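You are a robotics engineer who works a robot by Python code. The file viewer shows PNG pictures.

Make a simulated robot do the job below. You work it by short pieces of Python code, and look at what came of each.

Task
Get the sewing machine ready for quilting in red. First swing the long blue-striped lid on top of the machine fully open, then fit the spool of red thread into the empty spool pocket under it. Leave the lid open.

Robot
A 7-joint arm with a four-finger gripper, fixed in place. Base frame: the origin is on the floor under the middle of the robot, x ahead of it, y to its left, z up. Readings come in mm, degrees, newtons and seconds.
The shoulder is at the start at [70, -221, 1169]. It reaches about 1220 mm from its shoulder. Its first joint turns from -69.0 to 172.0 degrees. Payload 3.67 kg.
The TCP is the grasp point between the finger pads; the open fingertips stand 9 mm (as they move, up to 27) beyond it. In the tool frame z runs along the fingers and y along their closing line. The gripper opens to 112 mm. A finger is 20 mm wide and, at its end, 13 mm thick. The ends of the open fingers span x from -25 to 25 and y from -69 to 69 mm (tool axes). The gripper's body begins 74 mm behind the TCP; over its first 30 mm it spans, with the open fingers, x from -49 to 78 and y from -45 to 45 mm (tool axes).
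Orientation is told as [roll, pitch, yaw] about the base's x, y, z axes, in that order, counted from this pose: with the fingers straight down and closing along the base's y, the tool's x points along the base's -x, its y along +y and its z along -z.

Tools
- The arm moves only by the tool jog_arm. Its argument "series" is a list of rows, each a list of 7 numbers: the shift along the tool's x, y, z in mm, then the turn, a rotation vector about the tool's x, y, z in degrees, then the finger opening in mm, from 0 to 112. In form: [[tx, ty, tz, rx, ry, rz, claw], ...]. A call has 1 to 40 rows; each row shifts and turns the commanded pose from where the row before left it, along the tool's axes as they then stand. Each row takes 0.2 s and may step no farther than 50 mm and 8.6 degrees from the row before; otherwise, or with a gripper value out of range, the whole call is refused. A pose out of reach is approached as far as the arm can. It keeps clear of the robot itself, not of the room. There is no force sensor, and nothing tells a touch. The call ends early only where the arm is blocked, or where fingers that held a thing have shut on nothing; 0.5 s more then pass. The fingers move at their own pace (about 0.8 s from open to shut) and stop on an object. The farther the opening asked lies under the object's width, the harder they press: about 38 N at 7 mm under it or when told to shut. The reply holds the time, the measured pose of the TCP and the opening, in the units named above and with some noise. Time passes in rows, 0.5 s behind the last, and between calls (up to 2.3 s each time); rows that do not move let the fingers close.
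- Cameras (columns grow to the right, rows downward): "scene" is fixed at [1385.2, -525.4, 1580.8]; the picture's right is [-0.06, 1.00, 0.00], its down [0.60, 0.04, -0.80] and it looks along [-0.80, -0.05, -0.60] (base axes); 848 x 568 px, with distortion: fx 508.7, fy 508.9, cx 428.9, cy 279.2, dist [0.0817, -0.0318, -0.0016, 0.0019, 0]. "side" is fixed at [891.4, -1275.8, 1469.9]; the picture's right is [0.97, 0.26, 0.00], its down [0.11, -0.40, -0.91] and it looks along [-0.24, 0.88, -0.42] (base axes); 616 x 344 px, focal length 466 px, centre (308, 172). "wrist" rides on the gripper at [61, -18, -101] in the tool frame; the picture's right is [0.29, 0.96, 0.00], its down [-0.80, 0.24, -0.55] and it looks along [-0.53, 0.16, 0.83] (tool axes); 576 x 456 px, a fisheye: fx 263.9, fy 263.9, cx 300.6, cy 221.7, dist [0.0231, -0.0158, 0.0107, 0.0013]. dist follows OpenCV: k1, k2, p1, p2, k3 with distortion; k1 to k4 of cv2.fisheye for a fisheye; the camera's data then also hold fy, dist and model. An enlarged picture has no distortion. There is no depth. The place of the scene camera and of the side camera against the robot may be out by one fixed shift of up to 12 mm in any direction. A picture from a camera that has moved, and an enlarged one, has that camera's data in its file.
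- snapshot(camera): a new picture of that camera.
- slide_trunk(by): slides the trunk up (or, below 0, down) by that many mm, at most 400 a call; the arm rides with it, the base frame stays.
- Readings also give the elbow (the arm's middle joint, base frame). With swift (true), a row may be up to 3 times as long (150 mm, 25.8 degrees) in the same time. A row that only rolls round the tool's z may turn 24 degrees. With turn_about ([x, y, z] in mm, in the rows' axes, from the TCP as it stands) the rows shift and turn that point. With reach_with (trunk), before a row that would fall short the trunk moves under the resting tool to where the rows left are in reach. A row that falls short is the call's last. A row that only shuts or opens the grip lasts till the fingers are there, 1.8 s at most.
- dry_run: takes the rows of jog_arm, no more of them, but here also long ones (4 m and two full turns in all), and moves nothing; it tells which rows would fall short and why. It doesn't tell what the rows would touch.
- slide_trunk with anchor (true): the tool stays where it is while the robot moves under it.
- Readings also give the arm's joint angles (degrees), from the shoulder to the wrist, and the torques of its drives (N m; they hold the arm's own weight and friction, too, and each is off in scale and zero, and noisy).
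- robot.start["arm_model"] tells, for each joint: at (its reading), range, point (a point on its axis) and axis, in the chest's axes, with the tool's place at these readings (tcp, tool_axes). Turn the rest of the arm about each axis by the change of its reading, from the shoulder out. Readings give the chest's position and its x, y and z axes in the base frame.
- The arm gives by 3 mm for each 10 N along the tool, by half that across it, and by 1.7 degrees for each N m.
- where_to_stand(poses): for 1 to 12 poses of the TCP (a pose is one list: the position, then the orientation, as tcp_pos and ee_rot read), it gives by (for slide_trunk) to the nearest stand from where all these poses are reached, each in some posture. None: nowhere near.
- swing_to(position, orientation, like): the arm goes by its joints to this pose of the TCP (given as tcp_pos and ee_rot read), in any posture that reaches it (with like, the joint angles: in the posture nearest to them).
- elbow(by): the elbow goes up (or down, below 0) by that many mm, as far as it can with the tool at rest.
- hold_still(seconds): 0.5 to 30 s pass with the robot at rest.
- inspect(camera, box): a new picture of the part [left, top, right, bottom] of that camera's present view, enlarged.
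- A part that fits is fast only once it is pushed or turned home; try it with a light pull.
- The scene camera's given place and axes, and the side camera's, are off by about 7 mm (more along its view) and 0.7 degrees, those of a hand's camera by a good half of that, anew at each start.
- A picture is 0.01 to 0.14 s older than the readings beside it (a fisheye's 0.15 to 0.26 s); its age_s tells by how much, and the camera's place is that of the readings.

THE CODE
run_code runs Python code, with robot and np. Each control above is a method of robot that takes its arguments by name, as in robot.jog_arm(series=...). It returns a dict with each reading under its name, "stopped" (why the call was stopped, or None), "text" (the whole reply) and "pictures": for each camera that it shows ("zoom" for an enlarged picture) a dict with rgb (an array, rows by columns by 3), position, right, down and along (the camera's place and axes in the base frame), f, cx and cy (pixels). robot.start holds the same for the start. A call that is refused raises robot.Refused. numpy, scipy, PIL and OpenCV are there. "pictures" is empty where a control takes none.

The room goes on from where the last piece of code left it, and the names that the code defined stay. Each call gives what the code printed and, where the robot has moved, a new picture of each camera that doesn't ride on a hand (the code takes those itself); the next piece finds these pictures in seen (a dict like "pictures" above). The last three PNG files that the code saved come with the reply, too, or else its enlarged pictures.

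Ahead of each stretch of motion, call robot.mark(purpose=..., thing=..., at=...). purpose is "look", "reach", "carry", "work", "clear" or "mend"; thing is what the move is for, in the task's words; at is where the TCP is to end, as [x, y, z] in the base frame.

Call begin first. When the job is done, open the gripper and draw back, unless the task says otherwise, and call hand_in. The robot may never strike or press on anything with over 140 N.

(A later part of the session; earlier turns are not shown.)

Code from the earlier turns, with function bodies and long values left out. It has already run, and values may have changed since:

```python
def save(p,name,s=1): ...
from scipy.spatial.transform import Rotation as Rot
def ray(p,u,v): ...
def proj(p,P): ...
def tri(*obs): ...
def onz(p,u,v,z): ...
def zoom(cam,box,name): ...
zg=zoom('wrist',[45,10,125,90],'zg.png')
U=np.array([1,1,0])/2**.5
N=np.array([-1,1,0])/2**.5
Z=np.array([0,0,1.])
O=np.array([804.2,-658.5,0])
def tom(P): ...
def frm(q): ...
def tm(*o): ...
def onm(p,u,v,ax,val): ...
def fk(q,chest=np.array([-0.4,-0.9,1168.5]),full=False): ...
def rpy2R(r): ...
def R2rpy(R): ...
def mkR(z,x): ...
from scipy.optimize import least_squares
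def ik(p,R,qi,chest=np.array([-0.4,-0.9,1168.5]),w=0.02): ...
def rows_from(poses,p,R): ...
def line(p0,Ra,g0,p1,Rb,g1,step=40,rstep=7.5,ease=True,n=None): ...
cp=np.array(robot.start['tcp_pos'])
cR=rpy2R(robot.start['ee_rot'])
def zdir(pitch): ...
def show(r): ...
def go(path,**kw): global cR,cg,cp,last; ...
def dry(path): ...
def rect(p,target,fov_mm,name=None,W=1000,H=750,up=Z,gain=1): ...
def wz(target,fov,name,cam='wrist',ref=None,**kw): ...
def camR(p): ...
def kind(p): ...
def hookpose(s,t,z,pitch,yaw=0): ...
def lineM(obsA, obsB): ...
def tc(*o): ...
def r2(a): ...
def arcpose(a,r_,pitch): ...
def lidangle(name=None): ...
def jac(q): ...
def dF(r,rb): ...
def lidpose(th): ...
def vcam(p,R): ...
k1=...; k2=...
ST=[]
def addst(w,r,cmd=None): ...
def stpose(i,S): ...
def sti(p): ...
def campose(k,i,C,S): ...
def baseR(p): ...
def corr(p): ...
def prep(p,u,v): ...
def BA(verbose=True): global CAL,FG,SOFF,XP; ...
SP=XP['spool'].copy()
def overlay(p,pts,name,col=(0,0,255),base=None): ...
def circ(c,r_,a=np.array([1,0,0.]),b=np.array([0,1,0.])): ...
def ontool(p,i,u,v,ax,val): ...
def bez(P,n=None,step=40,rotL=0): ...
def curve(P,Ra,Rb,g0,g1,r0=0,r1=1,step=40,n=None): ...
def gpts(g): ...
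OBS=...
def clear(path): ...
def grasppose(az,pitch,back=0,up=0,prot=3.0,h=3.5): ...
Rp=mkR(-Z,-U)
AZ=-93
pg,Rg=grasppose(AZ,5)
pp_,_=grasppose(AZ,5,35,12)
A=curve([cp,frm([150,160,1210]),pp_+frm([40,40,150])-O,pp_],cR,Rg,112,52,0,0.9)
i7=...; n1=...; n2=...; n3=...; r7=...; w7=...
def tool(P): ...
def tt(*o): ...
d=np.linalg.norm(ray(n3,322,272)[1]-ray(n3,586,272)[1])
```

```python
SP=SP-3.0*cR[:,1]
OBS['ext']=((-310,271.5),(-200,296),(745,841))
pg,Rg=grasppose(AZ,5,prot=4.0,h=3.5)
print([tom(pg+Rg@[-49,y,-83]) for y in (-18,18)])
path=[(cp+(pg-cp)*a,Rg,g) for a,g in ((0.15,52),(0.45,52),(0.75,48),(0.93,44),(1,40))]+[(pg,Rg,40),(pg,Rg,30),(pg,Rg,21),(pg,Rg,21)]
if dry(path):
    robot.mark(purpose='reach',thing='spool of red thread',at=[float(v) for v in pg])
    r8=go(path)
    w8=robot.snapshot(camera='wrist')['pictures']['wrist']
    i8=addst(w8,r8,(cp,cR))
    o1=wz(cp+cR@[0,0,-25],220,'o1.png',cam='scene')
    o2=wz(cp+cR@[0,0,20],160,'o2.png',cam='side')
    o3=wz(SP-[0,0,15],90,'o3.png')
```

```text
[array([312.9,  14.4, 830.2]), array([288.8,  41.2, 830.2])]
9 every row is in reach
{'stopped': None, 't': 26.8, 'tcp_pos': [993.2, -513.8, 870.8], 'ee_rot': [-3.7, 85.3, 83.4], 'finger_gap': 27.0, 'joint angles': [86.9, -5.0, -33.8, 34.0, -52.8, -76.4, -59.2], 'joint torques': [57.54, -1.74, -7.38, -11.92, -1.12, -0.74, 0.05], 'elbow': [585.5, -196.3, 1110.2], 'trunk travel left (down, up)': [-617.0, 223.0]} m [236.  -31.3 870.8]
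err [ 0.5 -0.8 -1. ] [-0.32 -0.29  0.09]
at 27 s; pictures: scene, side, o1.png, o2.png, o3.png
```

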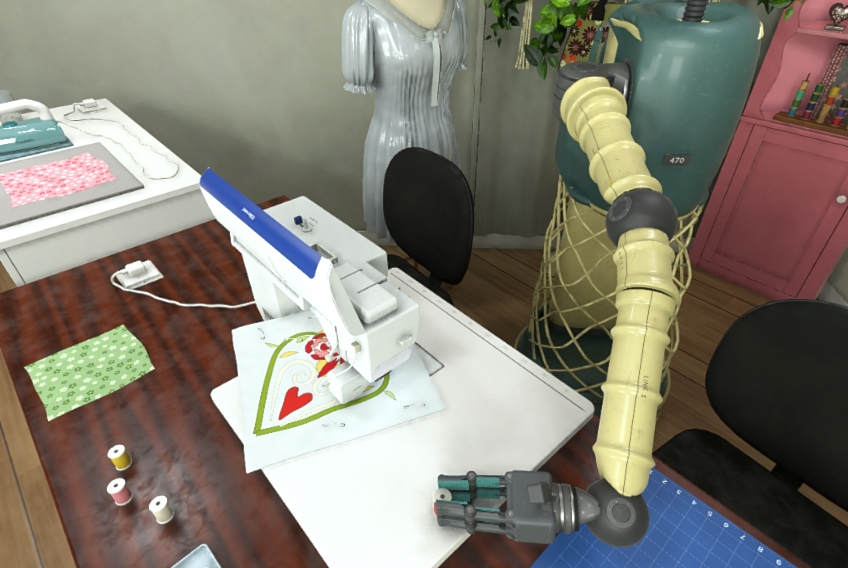

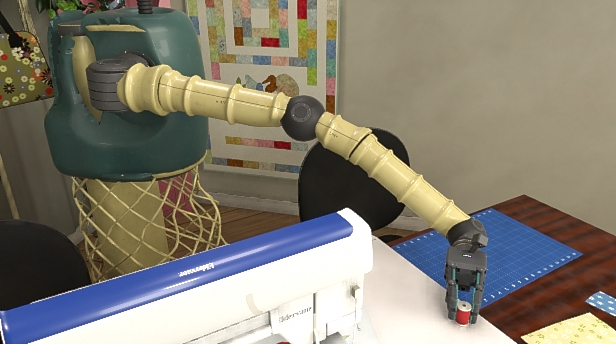

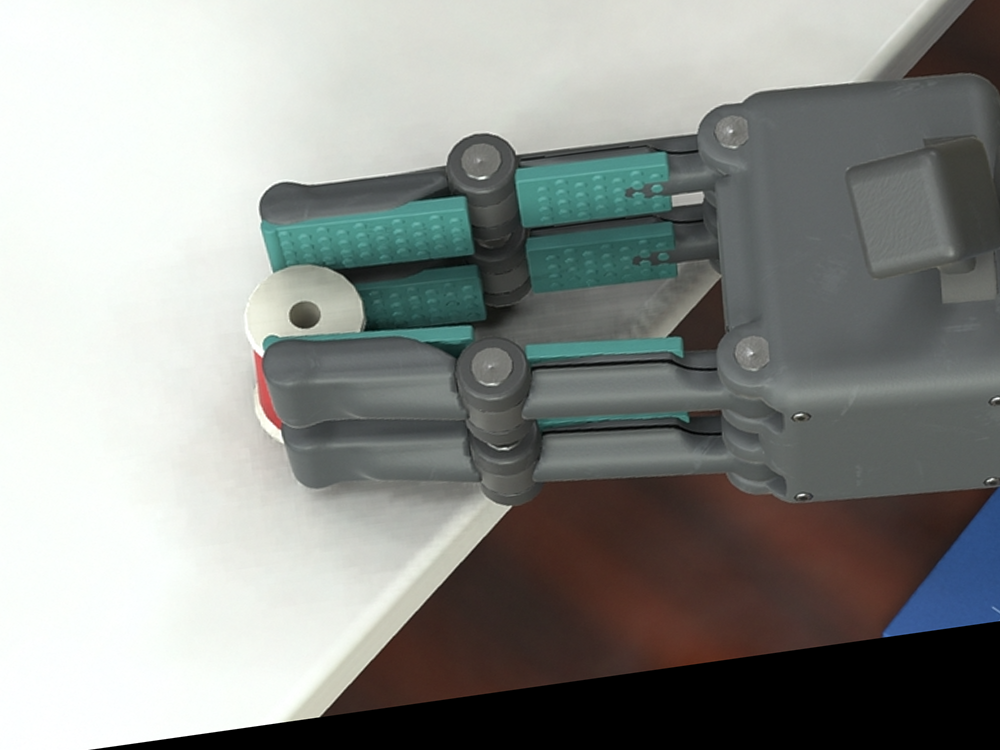

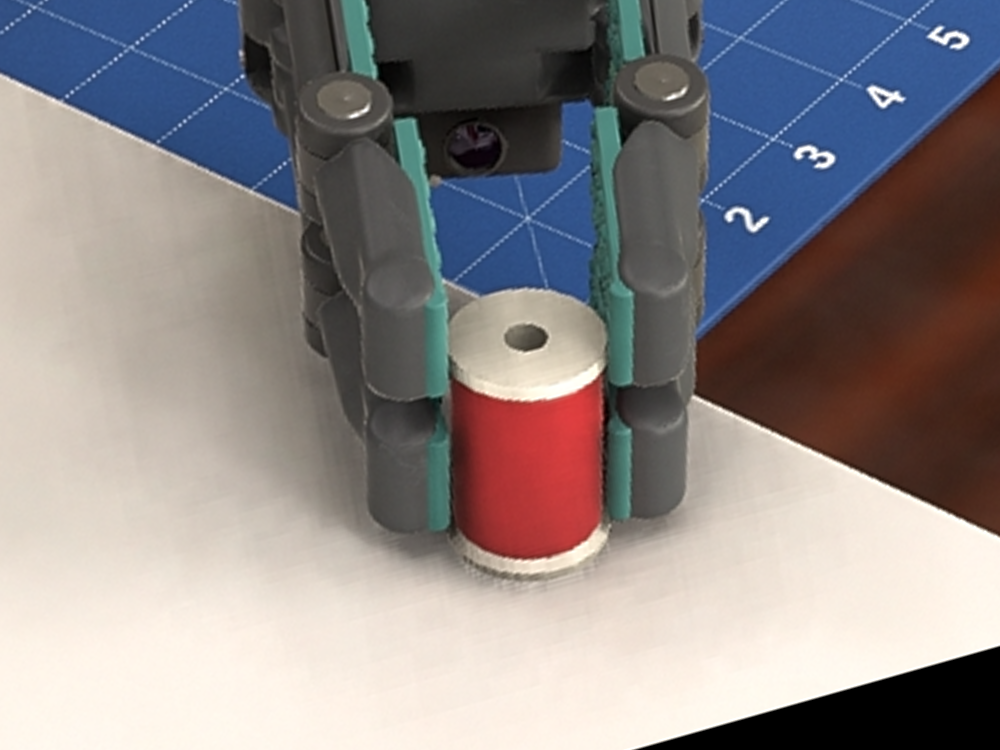

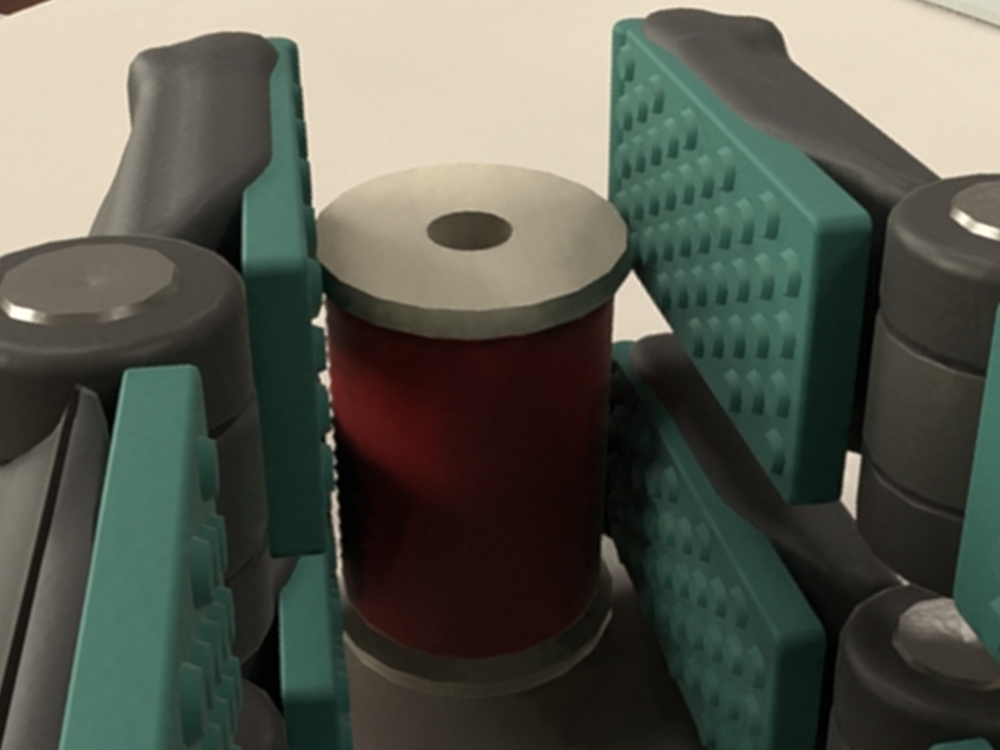

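```python
print('spool top in tool',tt((o1,304,314),(o2,525,337)), 'tips',tt((o1,264,225),(o2,444,303)),tt((o1,265,339),(o2,613,292)), ontool(o3,i8,469,230,2,19.5))
pl=frm([-234,47.2,1094])
C=curve([cp,cp+[0,10,280],frm([40,170,1210]),pl+frm([0,25,110])-O,pl],cR,Rp,21,21,0.08,0.82)
print(clear(C[2:]))
for p,R,g in C: print(tom(p+R@[-10,0,21]))
if dry(C):
    robot.mark(purpose='carry',thing='spool of red thread',at=[float(v) for v in frm([-234,47.2,1071])])
    r9=go(C)
    w9=robot.snapshot(camera='wrist')['pictures']['wrist']; save(w9,'w9.png',2)
    i9=addst(w9,r9,(cp,cR))
    q1=wz(frm([-225,47,1050]),130,'q1.png',up=-U)
    q2=wz(frm([-225,47,1075]),170,'q2.png',cam='scene')
```

```text
spool top in tool (array([10. ,  2.5, 19.7]), array([ 989.1, -533.3,  880. ]), [0.2, 0.2]) tips (array([25.2, 16.4, 26.3]), array([ 974.8, -540.5,  894.6]), [0.4, 0.4]) (array([ 24.7, -11. ,  26.3]), array([1002.2, -541.9,  894.1]), [0.6, 0.6]) [10.  -0.7 19.5]
{'body': (34.0, 18), 'panel': (44.9, 18), 'hump': (53.9, 18), 'lid': (16.3, 18), 'ext': (51.2, 0), 'wire': (33.2, 18), 'winder': (56.4, 18)}
[221.4 -43.5 869.9]
[221.1 -42.2 889.6]
[219.  -38.9 919. ]
[213.3 -30.8 955.4]
[203.3 -19.8 990.2]
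[ 188.6   -6.6 1022.6]
[ 169.3    8.2 1051.9]
[ 145.7   23.5 1077.5]
[ 118.3   38.4 1099.3]
[  87.8   52.2 1117.2]
[  54.8   64.1 1131.3]
[  20.    73.6 1141.9]
[ -16.2   80.5 1149. ]
[ -53.1   84.4 1152.7]
[ -90.4   85.  1152.8]
[-127.3   82.2 1148.8]
[-164.3   75.5 1138.8]
[-197.9   65.1 1120.9]
[-216.8   55.6 1100.2]
[-223.2   49.6 1082.6]
[-224.    47.2 1073. ]
21 every row is in reach
{'stopped': None, 't': 32.2, 'tcp_pos': [606.6, -790.9, 1094.5], 'ee_rot': [0.0, 0.0, 45.0], 'finger_gap': 27.0, 'joint angles': [159.0, 38.2, -28.5, 83.5, -22.9, -59.8, -75.9], 'joint torques': [27.27, -32.81, 6.9, -13.89, 0.01, -0.07, 0.16], 'elbow': [241.6, -557.4, 1529.1], 'trunk travel left (down, up)': [-617.0, 223.0]} m [-233.3   46.1 1094.5]
err [ 1.2 -0.3  0.5] [-0.  0.  0.]
at 32 s; pictures: scene, side, w9.png, q1.png, q2.png
```

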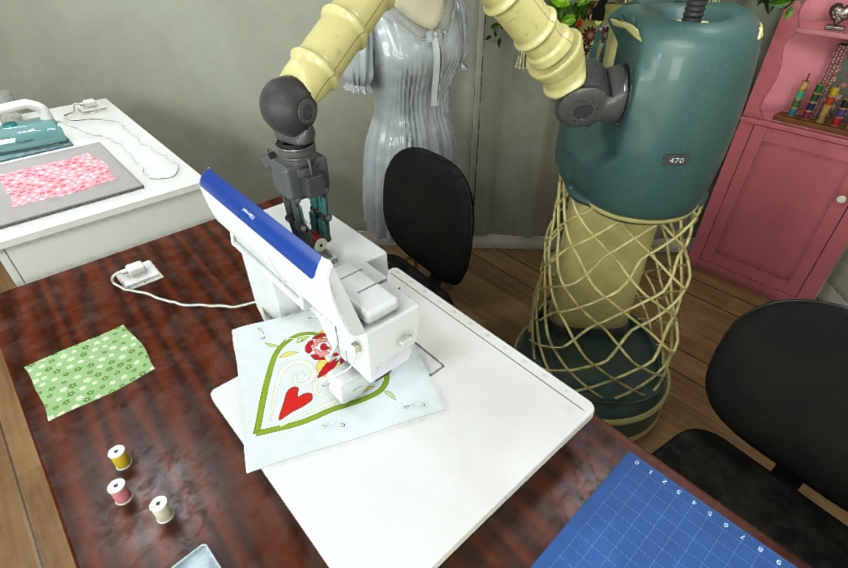

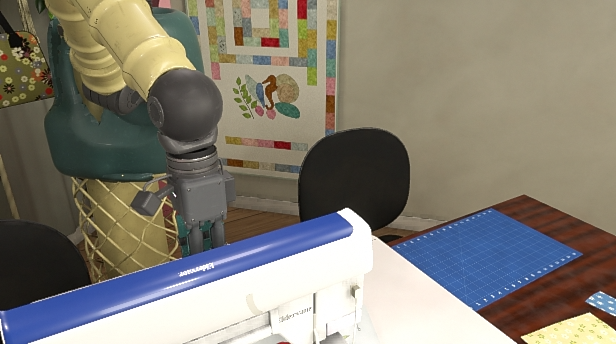

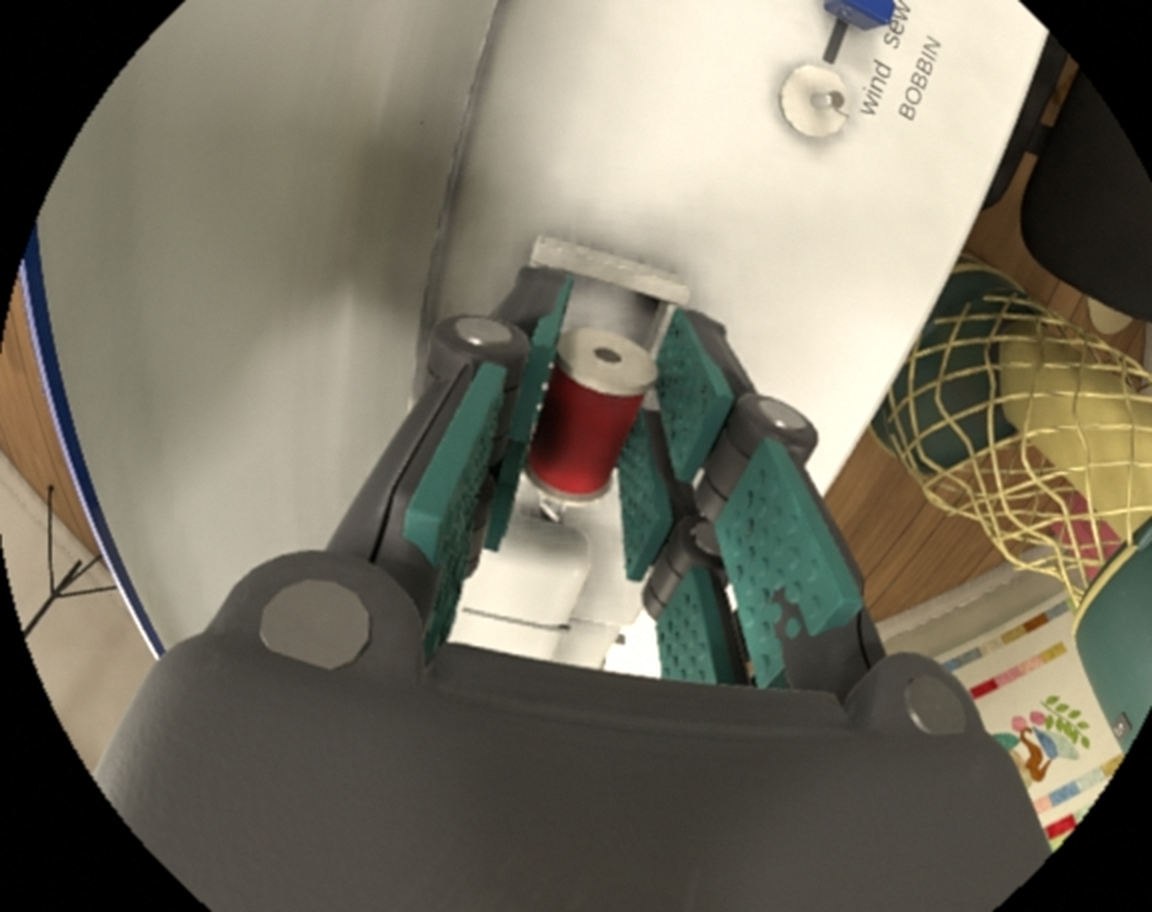

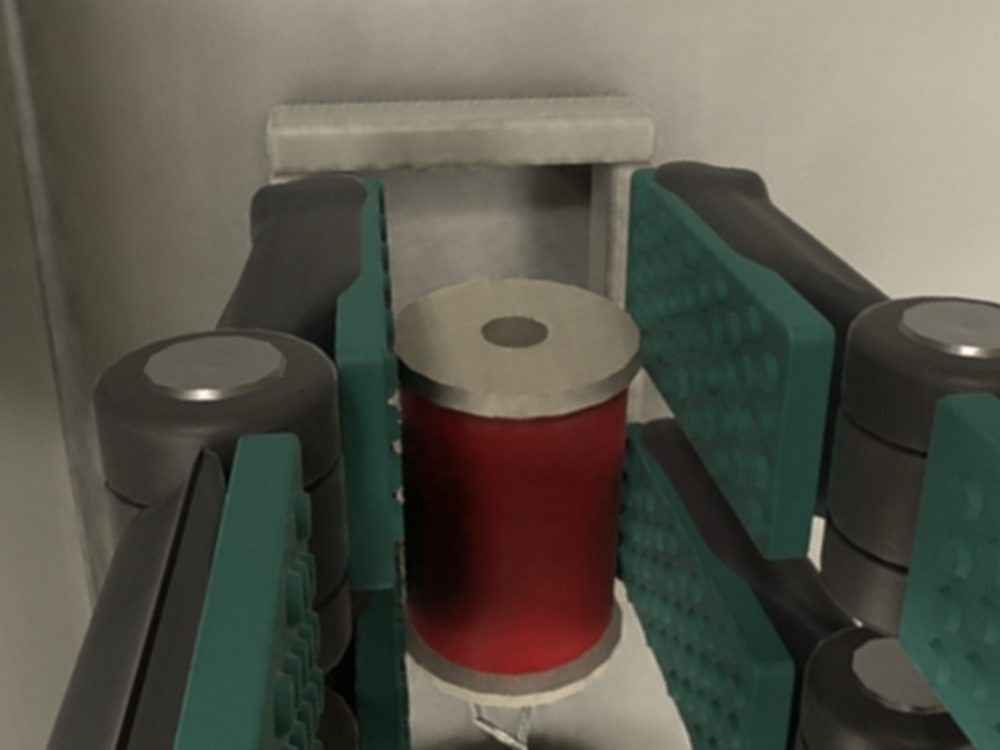

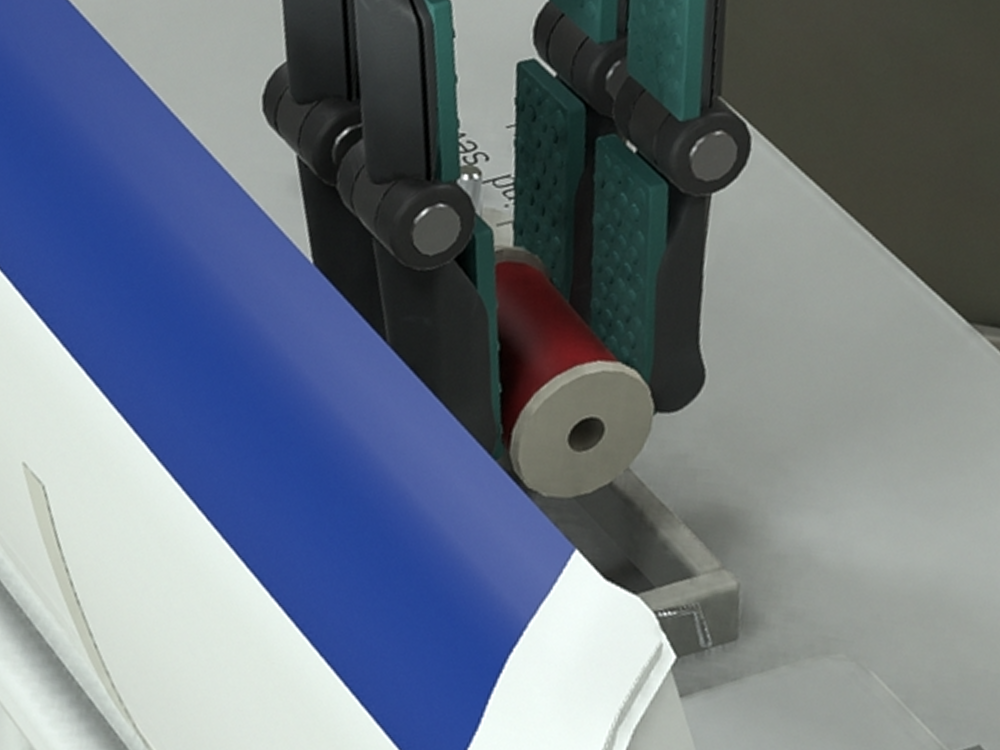

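```python
print('spool top in tool',ontool(q1,i9,514,332,2,19.5), 'in machine',onm(corr(q1),514,332,2,1094-19.5))
print('end wall top inner corners',[onm(corr(q1),*uv,2,1042.3) for uv in [(272,176),(654,161),(606,164)]])
print(tc((q1,608,164),(k1,722,450)))
print('spool bottom end (scene)',onm(corr(q2),586,434,0,-234+29),onm(corr(q2),586,434,2,1071))
print('knuckles',onm(corr(q2),437,229,2,1094+22.5),onm(corr(q2),713,156,2,1094+22.5))
print(lidangle())
```

```text
spool top in tool [10.  -0.7 19.5] in machine [-243.2   46.1 1074.5]
end wall top inner corners [array([-252.1,   20.6, 1042.3]), array([-252.5,   68.5, 1042.3]), array([-252.3,   62.3, 1042.3])]
(array([-253.5,   64.1, 1042.3]), [2.0, 2.0])
spool bottom end (scene) [-205.    48.7 1070.3] [-204.    48.2 1071. ]
knuckles [-207.7   22.4 1116.5] [-207.9   74.1 1116.5]
[100.1, 99.9, 99.6]
at 32 s; pictures: 145_zoom.png
```

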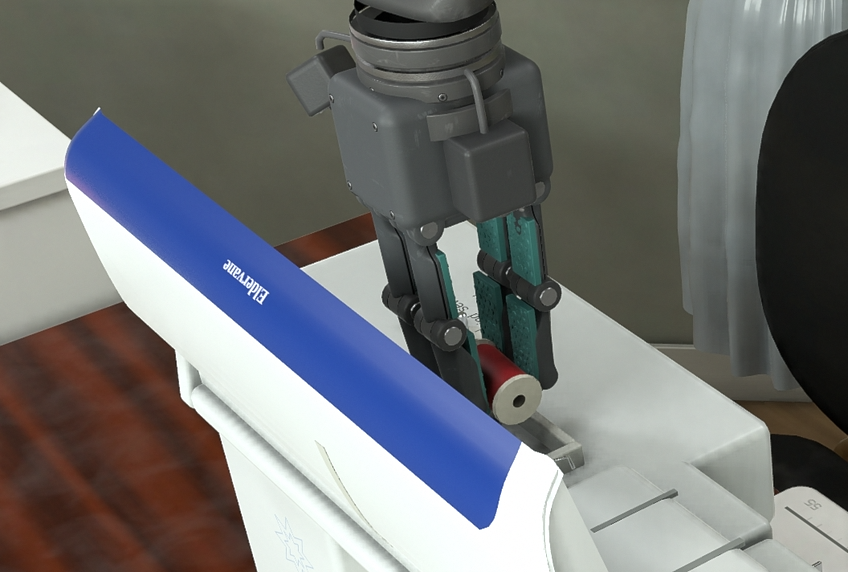

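```python
pd_=frm([-233.7,45.8,1070.0])
path=[(frm([-233.9,46.6,1090]),Rp,21),(frm([-233.7,45.8,1082]),Rp,21),(frm([-233.7,45.8,1075]),Rp,21),(frm([-233.7,45.8,1071.5]),Rp,21),(pd_,Rp,21)]
robot.mark(purpose='carry',thing='spool of red thread',at=[float(v) for v in pd_])
r10=go(path); print(dF(r10,r9))
w10=robot.snapshot(camera='wrist')['pictures']['wrist']; i10=addst(w10,r10,(cp,cR))
s1=wz(frm([-225,47,1044]),110,'s1.png',up=-U)
s2=wz(frm([-225,55,1050]),130,'s2.png',cam='scene')
```

```text
{'stopped': None, 't': 33.4, 'tcp_pos': [607.8, -791.8, 1070.3], 'ee_rot': [0.0, 0.0, 45.0], 'finger_gap': 27.0, 'joint angles': [157.5, 39.1, -28.2, 83.8, -23.2, -57.8, -75.7], 'joint torques': [25.3, -30.95, 7.75, -11.34, -0.02, -0.39, -0.03], 'elbow': [251.7, -559.9, 1520.4], 'trunk travel left (down, up)': [-617.0, 223.0]} m [-233.1   44.6 1070.3]
err [ 1.2 -0.4  0.3] [0. 0. 0.]
[ 2.2  1.6 -4. ]
at 33 s; pictures: scene, side, s1.png, s2.png
```

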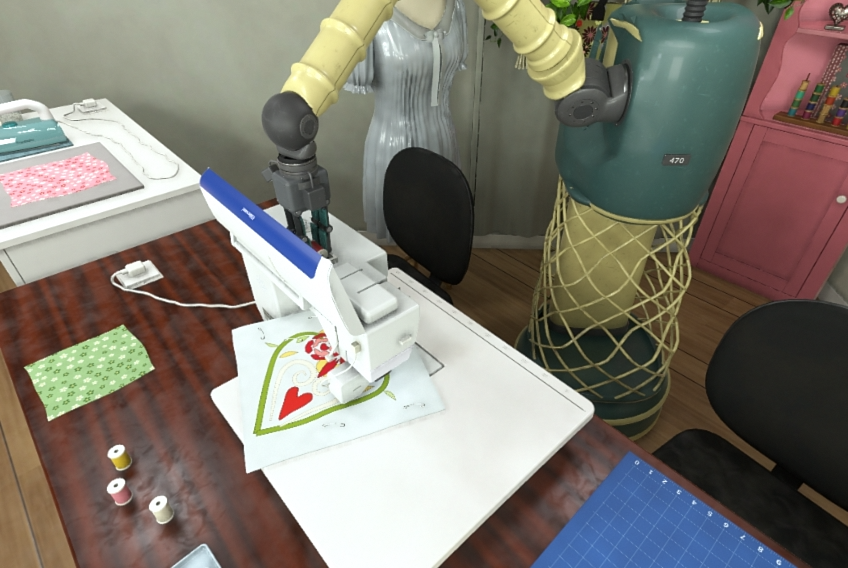

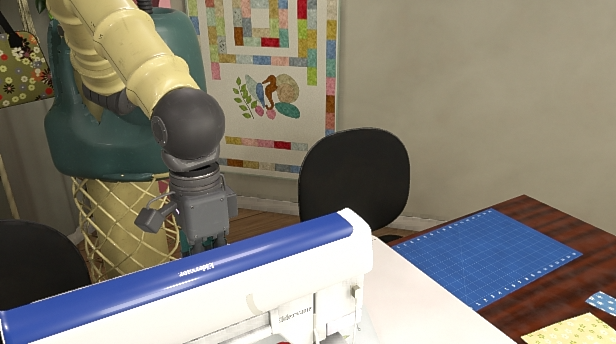

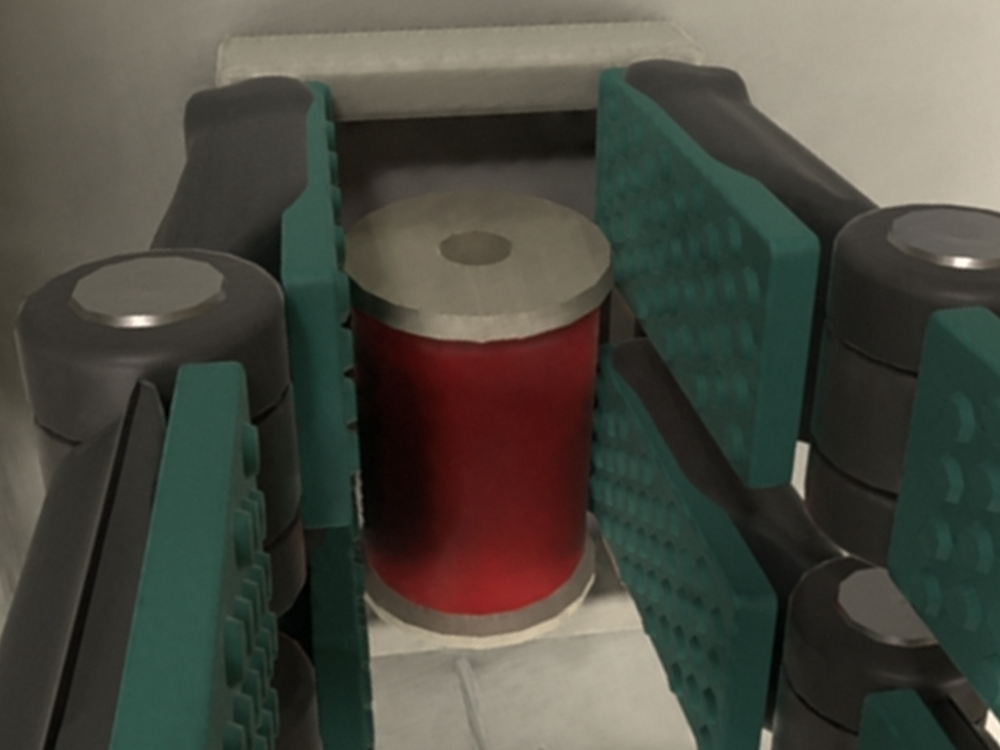

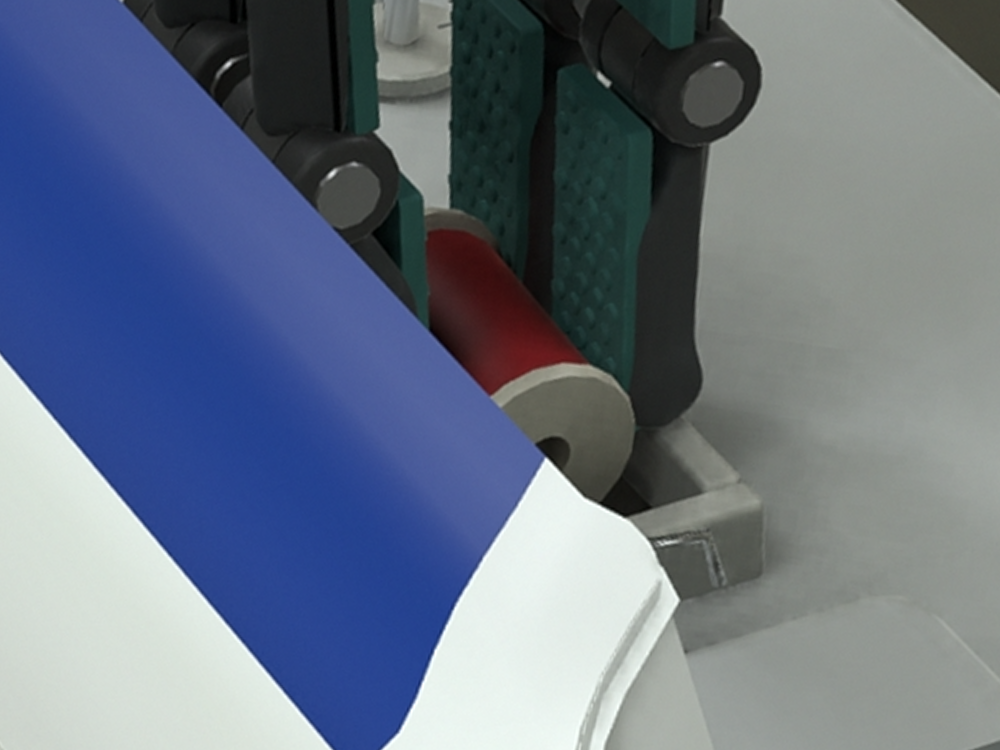

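```python
robot.mark(purpose='clear',thing='spool of red thread',at=[float(v) for v in pd_])
r11=go([(pd_,Rp,27),(pd_,Rp,32),(pd_,Rp,32)])
w11=robot.snapshot(camera='wrist')['pictures']['wrist']; i11=addst(w11,r11,(cp,cR))
u1=wz(frm([-225,47,1044]),110,'u1.png',up=-U,gain=1.3)
u2=wz(frm([-225,55,1050]),130,'u2.png',cam='scene')
```

```text
{'stopped': None, 't': 34.6, 'tcp_pos': [607.4, -792.0, 1070.4], 'ee_rot': [0.0, 0.0, 45.0], 'finger_gap': 31.5, 'joint angles': [157.5, 39.1, -28.2, 83.9, -23.2, -57.9, -75.7], 'joint torques': [25.82, -31.27, 7.21, -11.17, 0.36, -0.37, -0.09], 'elbow': [251.7, -559.9, 1520.4], 'trunk travel left (down, up)': [-617.0, 223.0]} m [-233.6   44.8 1070.4]
err [ 0.8 -0.6  0.4] [0. 0. 0.]
at 35 s; pictures: scene, side, u1.png, u2.png
```

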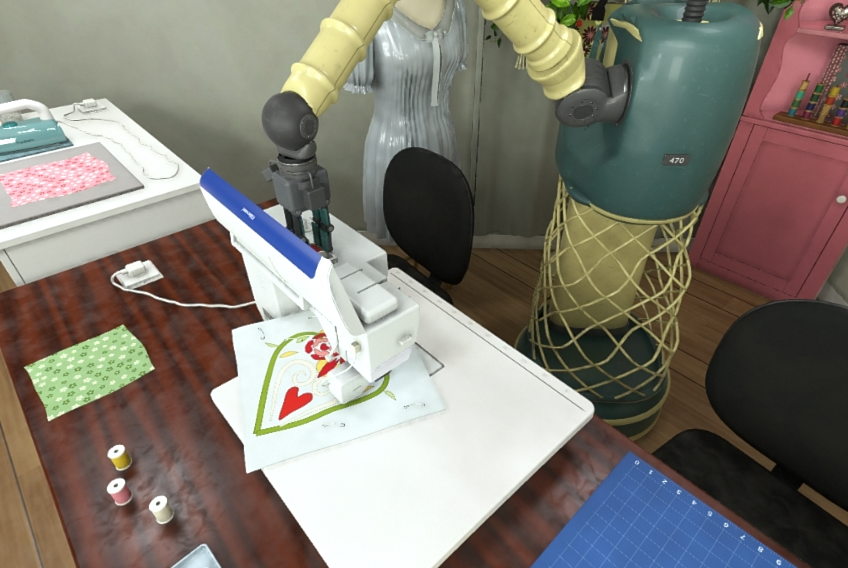

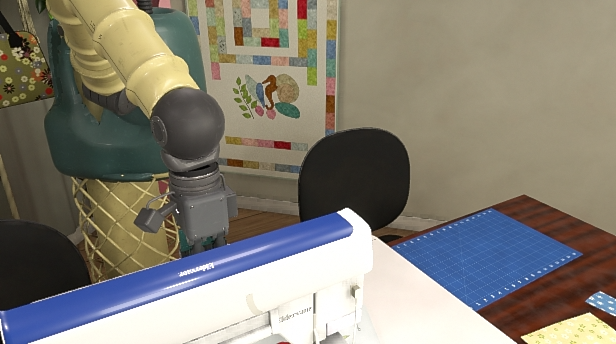

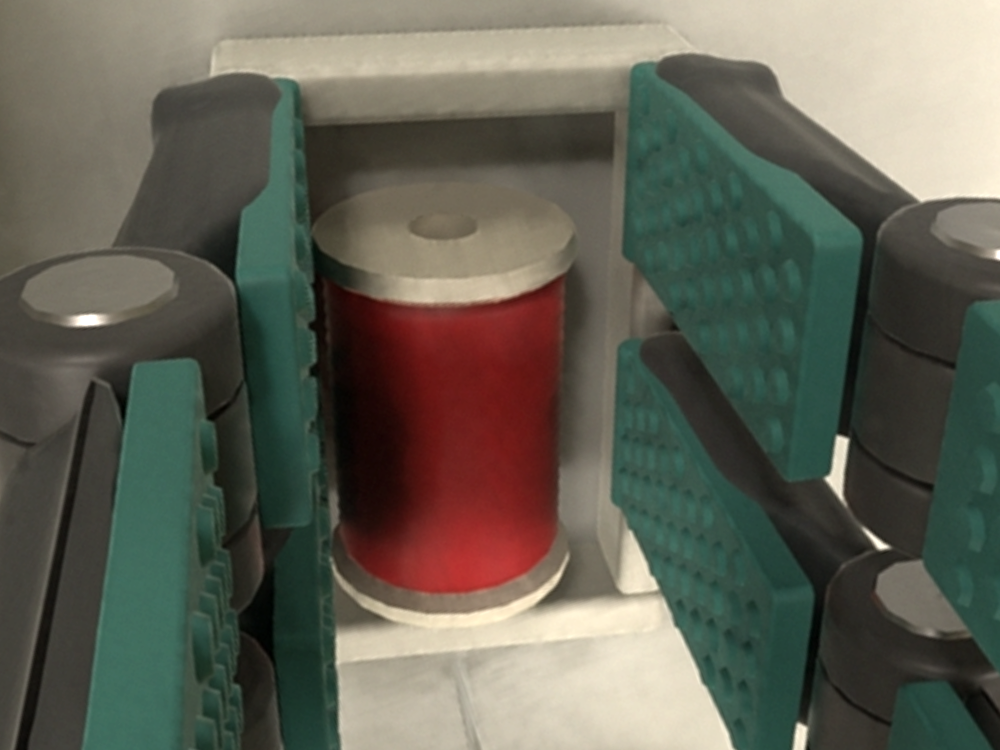

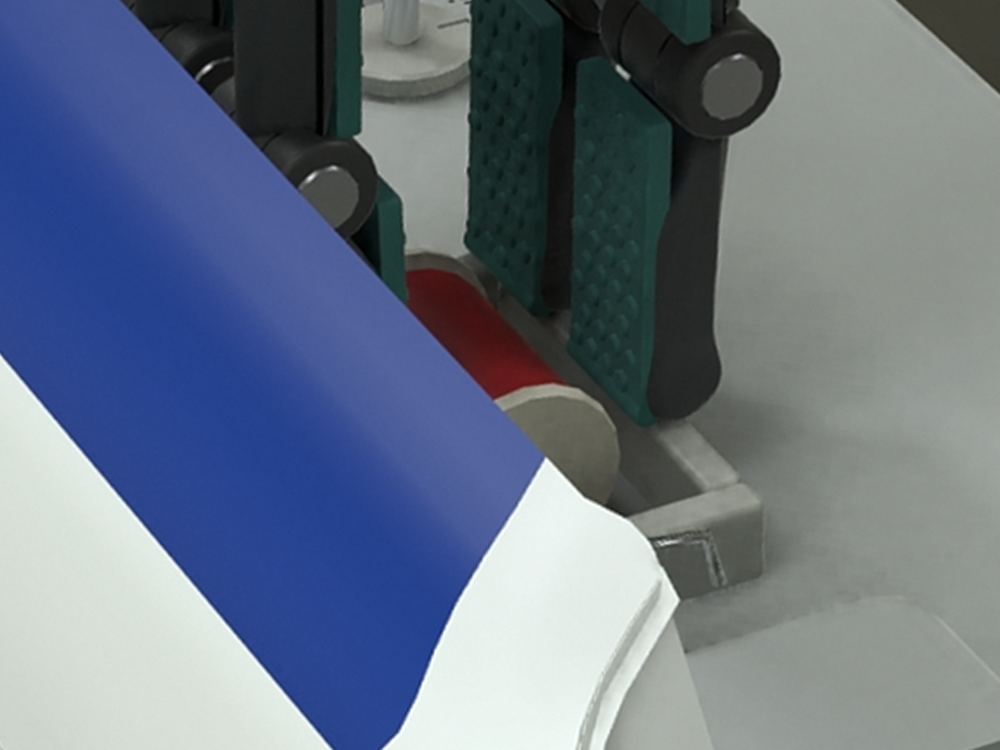

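```python
def fitspool(obs,x0):
    def f(x):
        c=frm(x[:3]); ax=U+x[3]*N+x[4]*Z; ax/=np.linalg.norm(ax); out=[]
        for p,off,rad,uvs in obs:
            pc=corr(p)
            for uv in uvs:
                o,d=ray(pc,*uv); cc=c+off*ax; X=o+d*((cc-o)@ax)/(d@ax)
                if rad==0: out+=list((X-cc))
                else: out.append(np.linalg.norm(X-cc)-rad)
        return np.array(out)
    s=least_squares(f,x0); return s.x.round(3),np.abs(s.fun).max().round(2)
print('held',fitspool([(s1,-19.5,0,[(476,248)]),(s1,-19.5,13.3,[(610,255),(345,250),(480,315)]),(s1,19.5,13.3,[(480,648),(590,590),(385,622)]),(s2,19.5,13.3,[(634,430),(580,377),(600,498),(510,408)]),(s2,-19.5,13.3,[(445,208),(480,218)])],[-224,46,1048,0,0]))
print('now',fitspool([(u1,-19.5,0,[(443,226)]),(u1,-19.5,13.3,[(576,230),(314,236),(445,279)]),(u1,19.5,13.3,[(455,627),(565,572),(360,604)]),(u2,19.5,13.3,[(619,455),(570,397),(600,505),(510,410)]),(u2,-19.5,13.3,[(425,251),(462,262)])],[-224,46,1045,0,0]))
print(tc((u1,620,590),(k1,281,421),(k2,663,397)),tc((u1,616,111),(k1,722,450),(k2,467,192)))
```

```text
held (array([-2.239650e+02,  4.536400e+01,  1.049022e+03,  1.600000e-02,
       -9.800000e-02]), np.float64(1.51))
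now (array([-2.236930e+02,  4.275000e+01,  1.044751e+03,  7.000000e-03,
        0.000000e+00]), np.float64(1.25))
(array([-194.3,   64.3, 1042.3]), [1.4, 1.0, 0.6]) (array([-254.1,   63.7, 1041.8]), [3.5, 2.1, 1.7])
at 35 s; pictures: none, as the robot has not moved
```

```python
disp=[onm(corr(zg),*uv,1,166) for uv in [(65,30),(287,270),(215,232)]];print(disp)
pe=frm([-245,270,1215])
v=vcam(pe,Rp); print(proj(v,[frm(d) for d in disp]+[frm([-225,46,1044])]).round(0))
a,C=bez([cp,cp+[0,0,70],frm([-236,70,1200]),pe],step=36)
path=[(c,Rp,float(np.interp(tom(c)[1],[46,60,100,220],[36,40,45,112]))) for c in C]
for p,R,g in path: print(tom(p),round(g))
print(clear(path))
if dry(path):
    robot.mark(purpose='clear',thing='spool of red thread',at=[float(v) for v in pe])
    r12=go(path)
    w12=robot.snapshot(camera='wrist')['pictures']['wrist']; i12=addst(w12,r12,(cp,cR)); save(w12,'w12.png',2)
    print(lidangle())
    v1=wz(frm([-225,47,1044]),130,'v1.png')
    v2=wz(frm((disp[0]+disp[1])/2),200,'v2.png',up=-N)
```

```text
[array([-447.1,  166. , 1001.5]), array([-352.8,  166. ,  970.6]), array([-350.2,  166. , 1018.7])]
[[262. -62.]
 [244.  15.]
 [234.  10.]
 [112. 106.]]
[-233.7   45.9 1078.4] 36
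[-233.8   47.1 1095. ] 36
[-234.2   52.5 1119.5] 38
[-235.2   68.5 1148.7] 41
[-236.5   93.4 1170.8] 44
[-238.1  122.9 1186.3] 58
[-239.6  154.6 1197. ] 75
[-241.2  187.1 1204.5] 94
[-242.7  220.1 1209.9] 112
[-243.9  245.  1212.8] 112
[-244.6  261.7 1214.3] 112
[-245.  270. 1215.] 112
{'body': (18.4, 0), 'panel': (29.5, 0), 'hump': (52.7, 0), 'lid': (13.9, 0), 'ext': (210.4, 0), 'wire': (30.7, 0), 'winder': (56.3, 0)}
12 every row is in reach
{'stopped': None, 't': 37.6, 'tcp_pos': [440.8, -643.1, 1215.0], 'ee_rot': [0.0, 0.1, 45.0], 'finger_gap': 111.6, 'joint angles': [164.1, 1.9, -55.2, 112.1, 14.0, -57.8, -106.9], 'joint torques': [20.87, -17.07, -2.55, -13.93, -0.09, -0.11, 0.03], 'elbow': [230.5, -269.1, 1662.6], 'trunk travel left (down, up)': [-617.0, 223.0]} m [-246.1  267.9 1215. ]
err [ 0.8 -2.3  0. ] [-0.07  0.07  0.  ]
[100.1, 99.9, 99.6]
at 38 s; pictures: scene, side, w12.png, v1.png, v2.png
```

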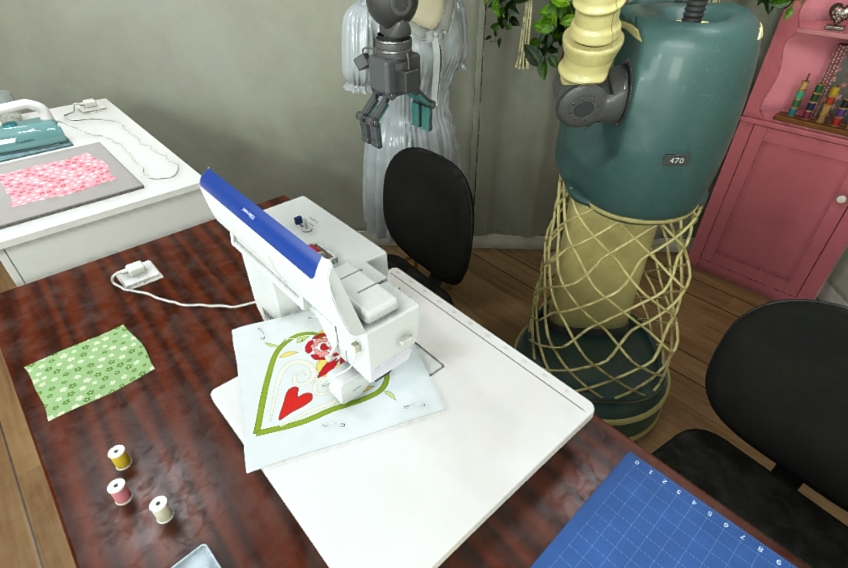

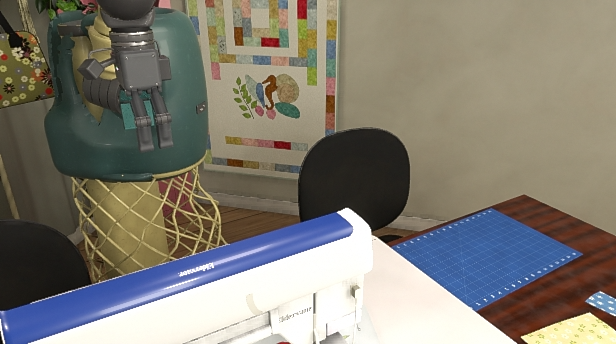

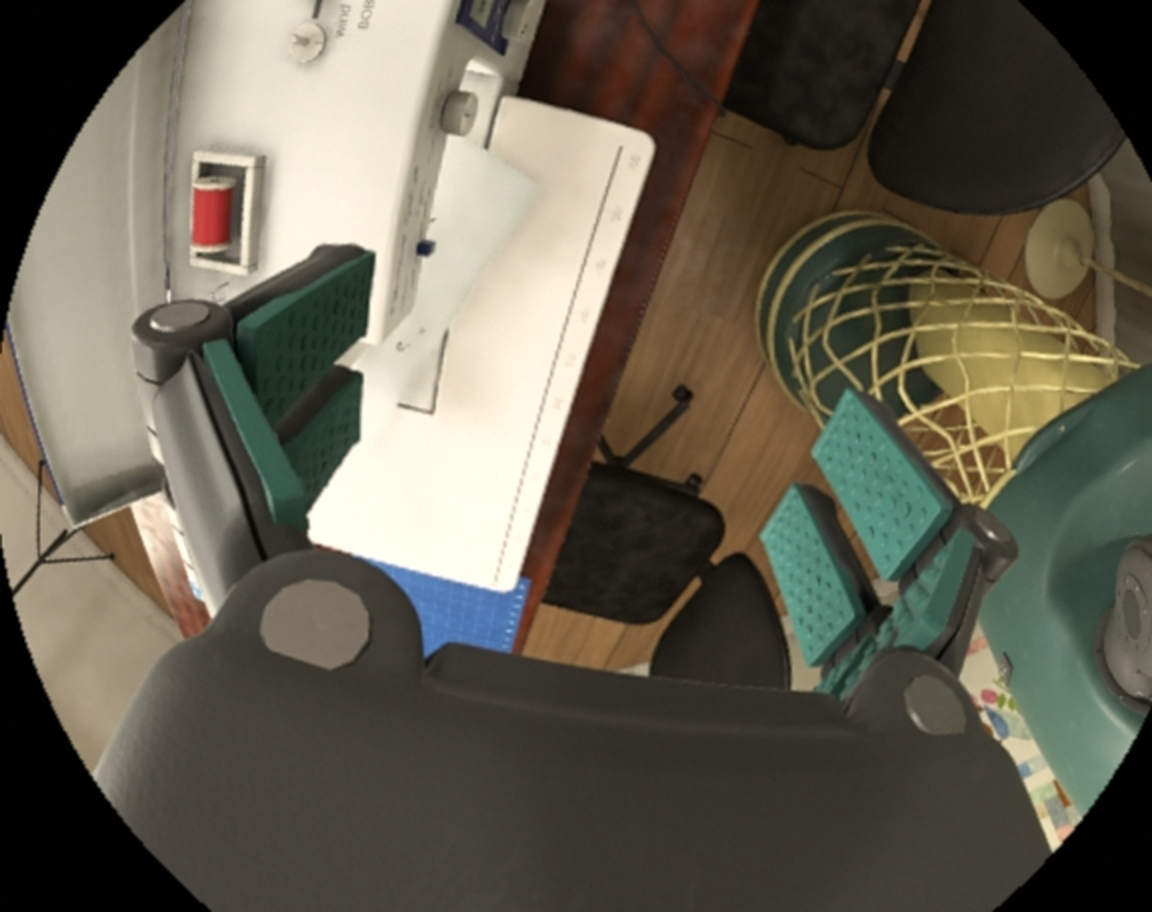

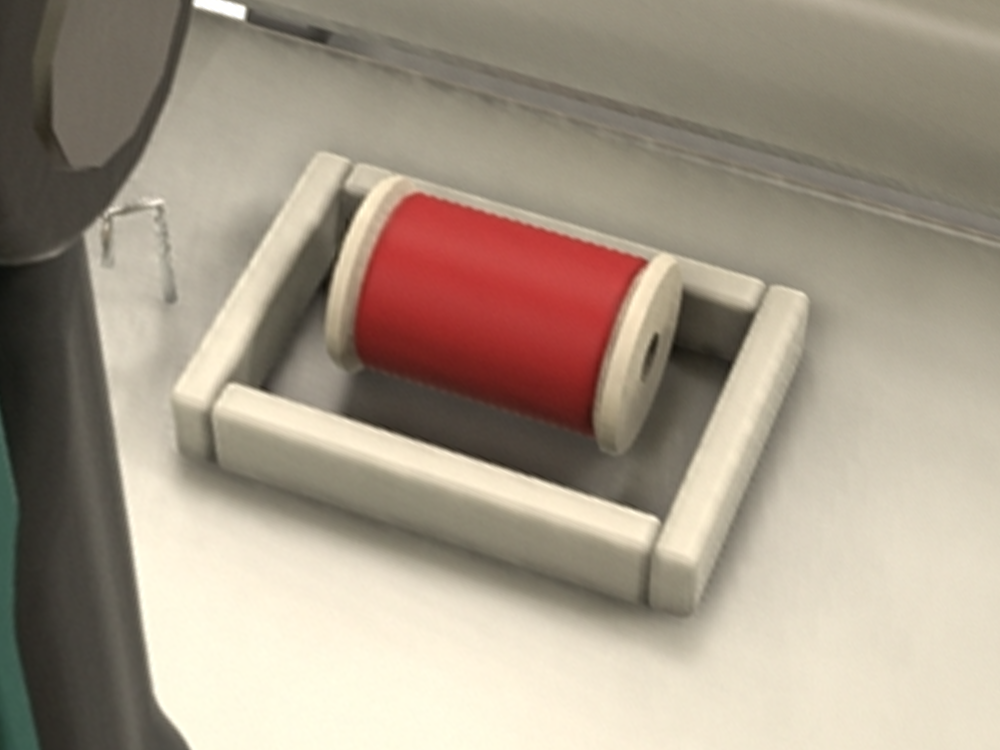

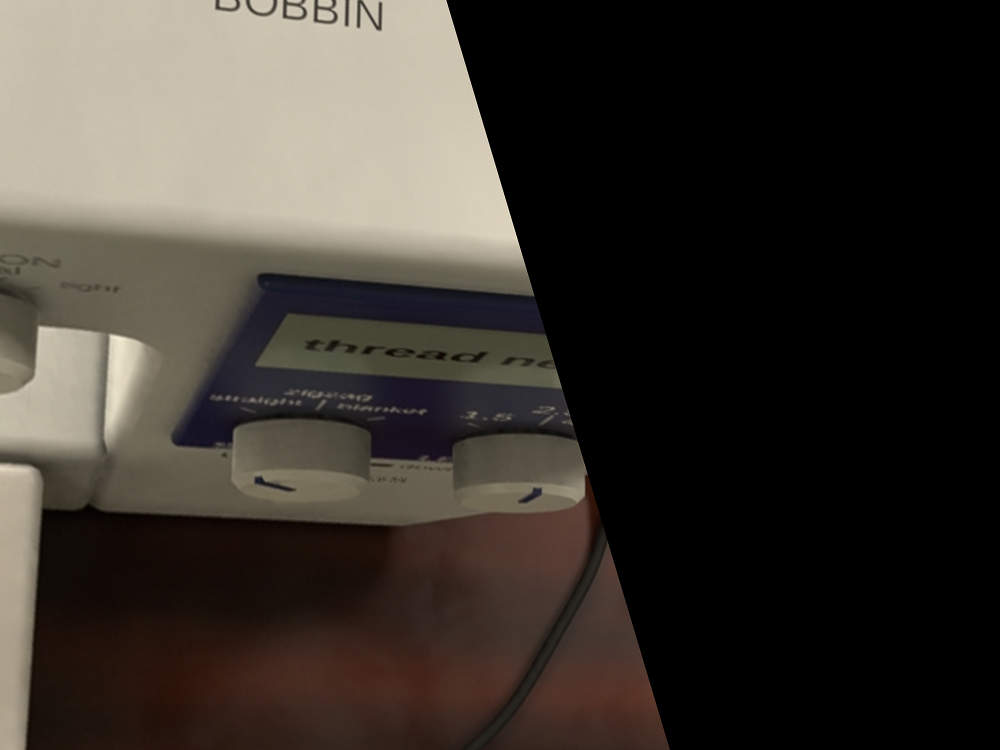

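Request:
hand_in()

```text
Handed in.
```

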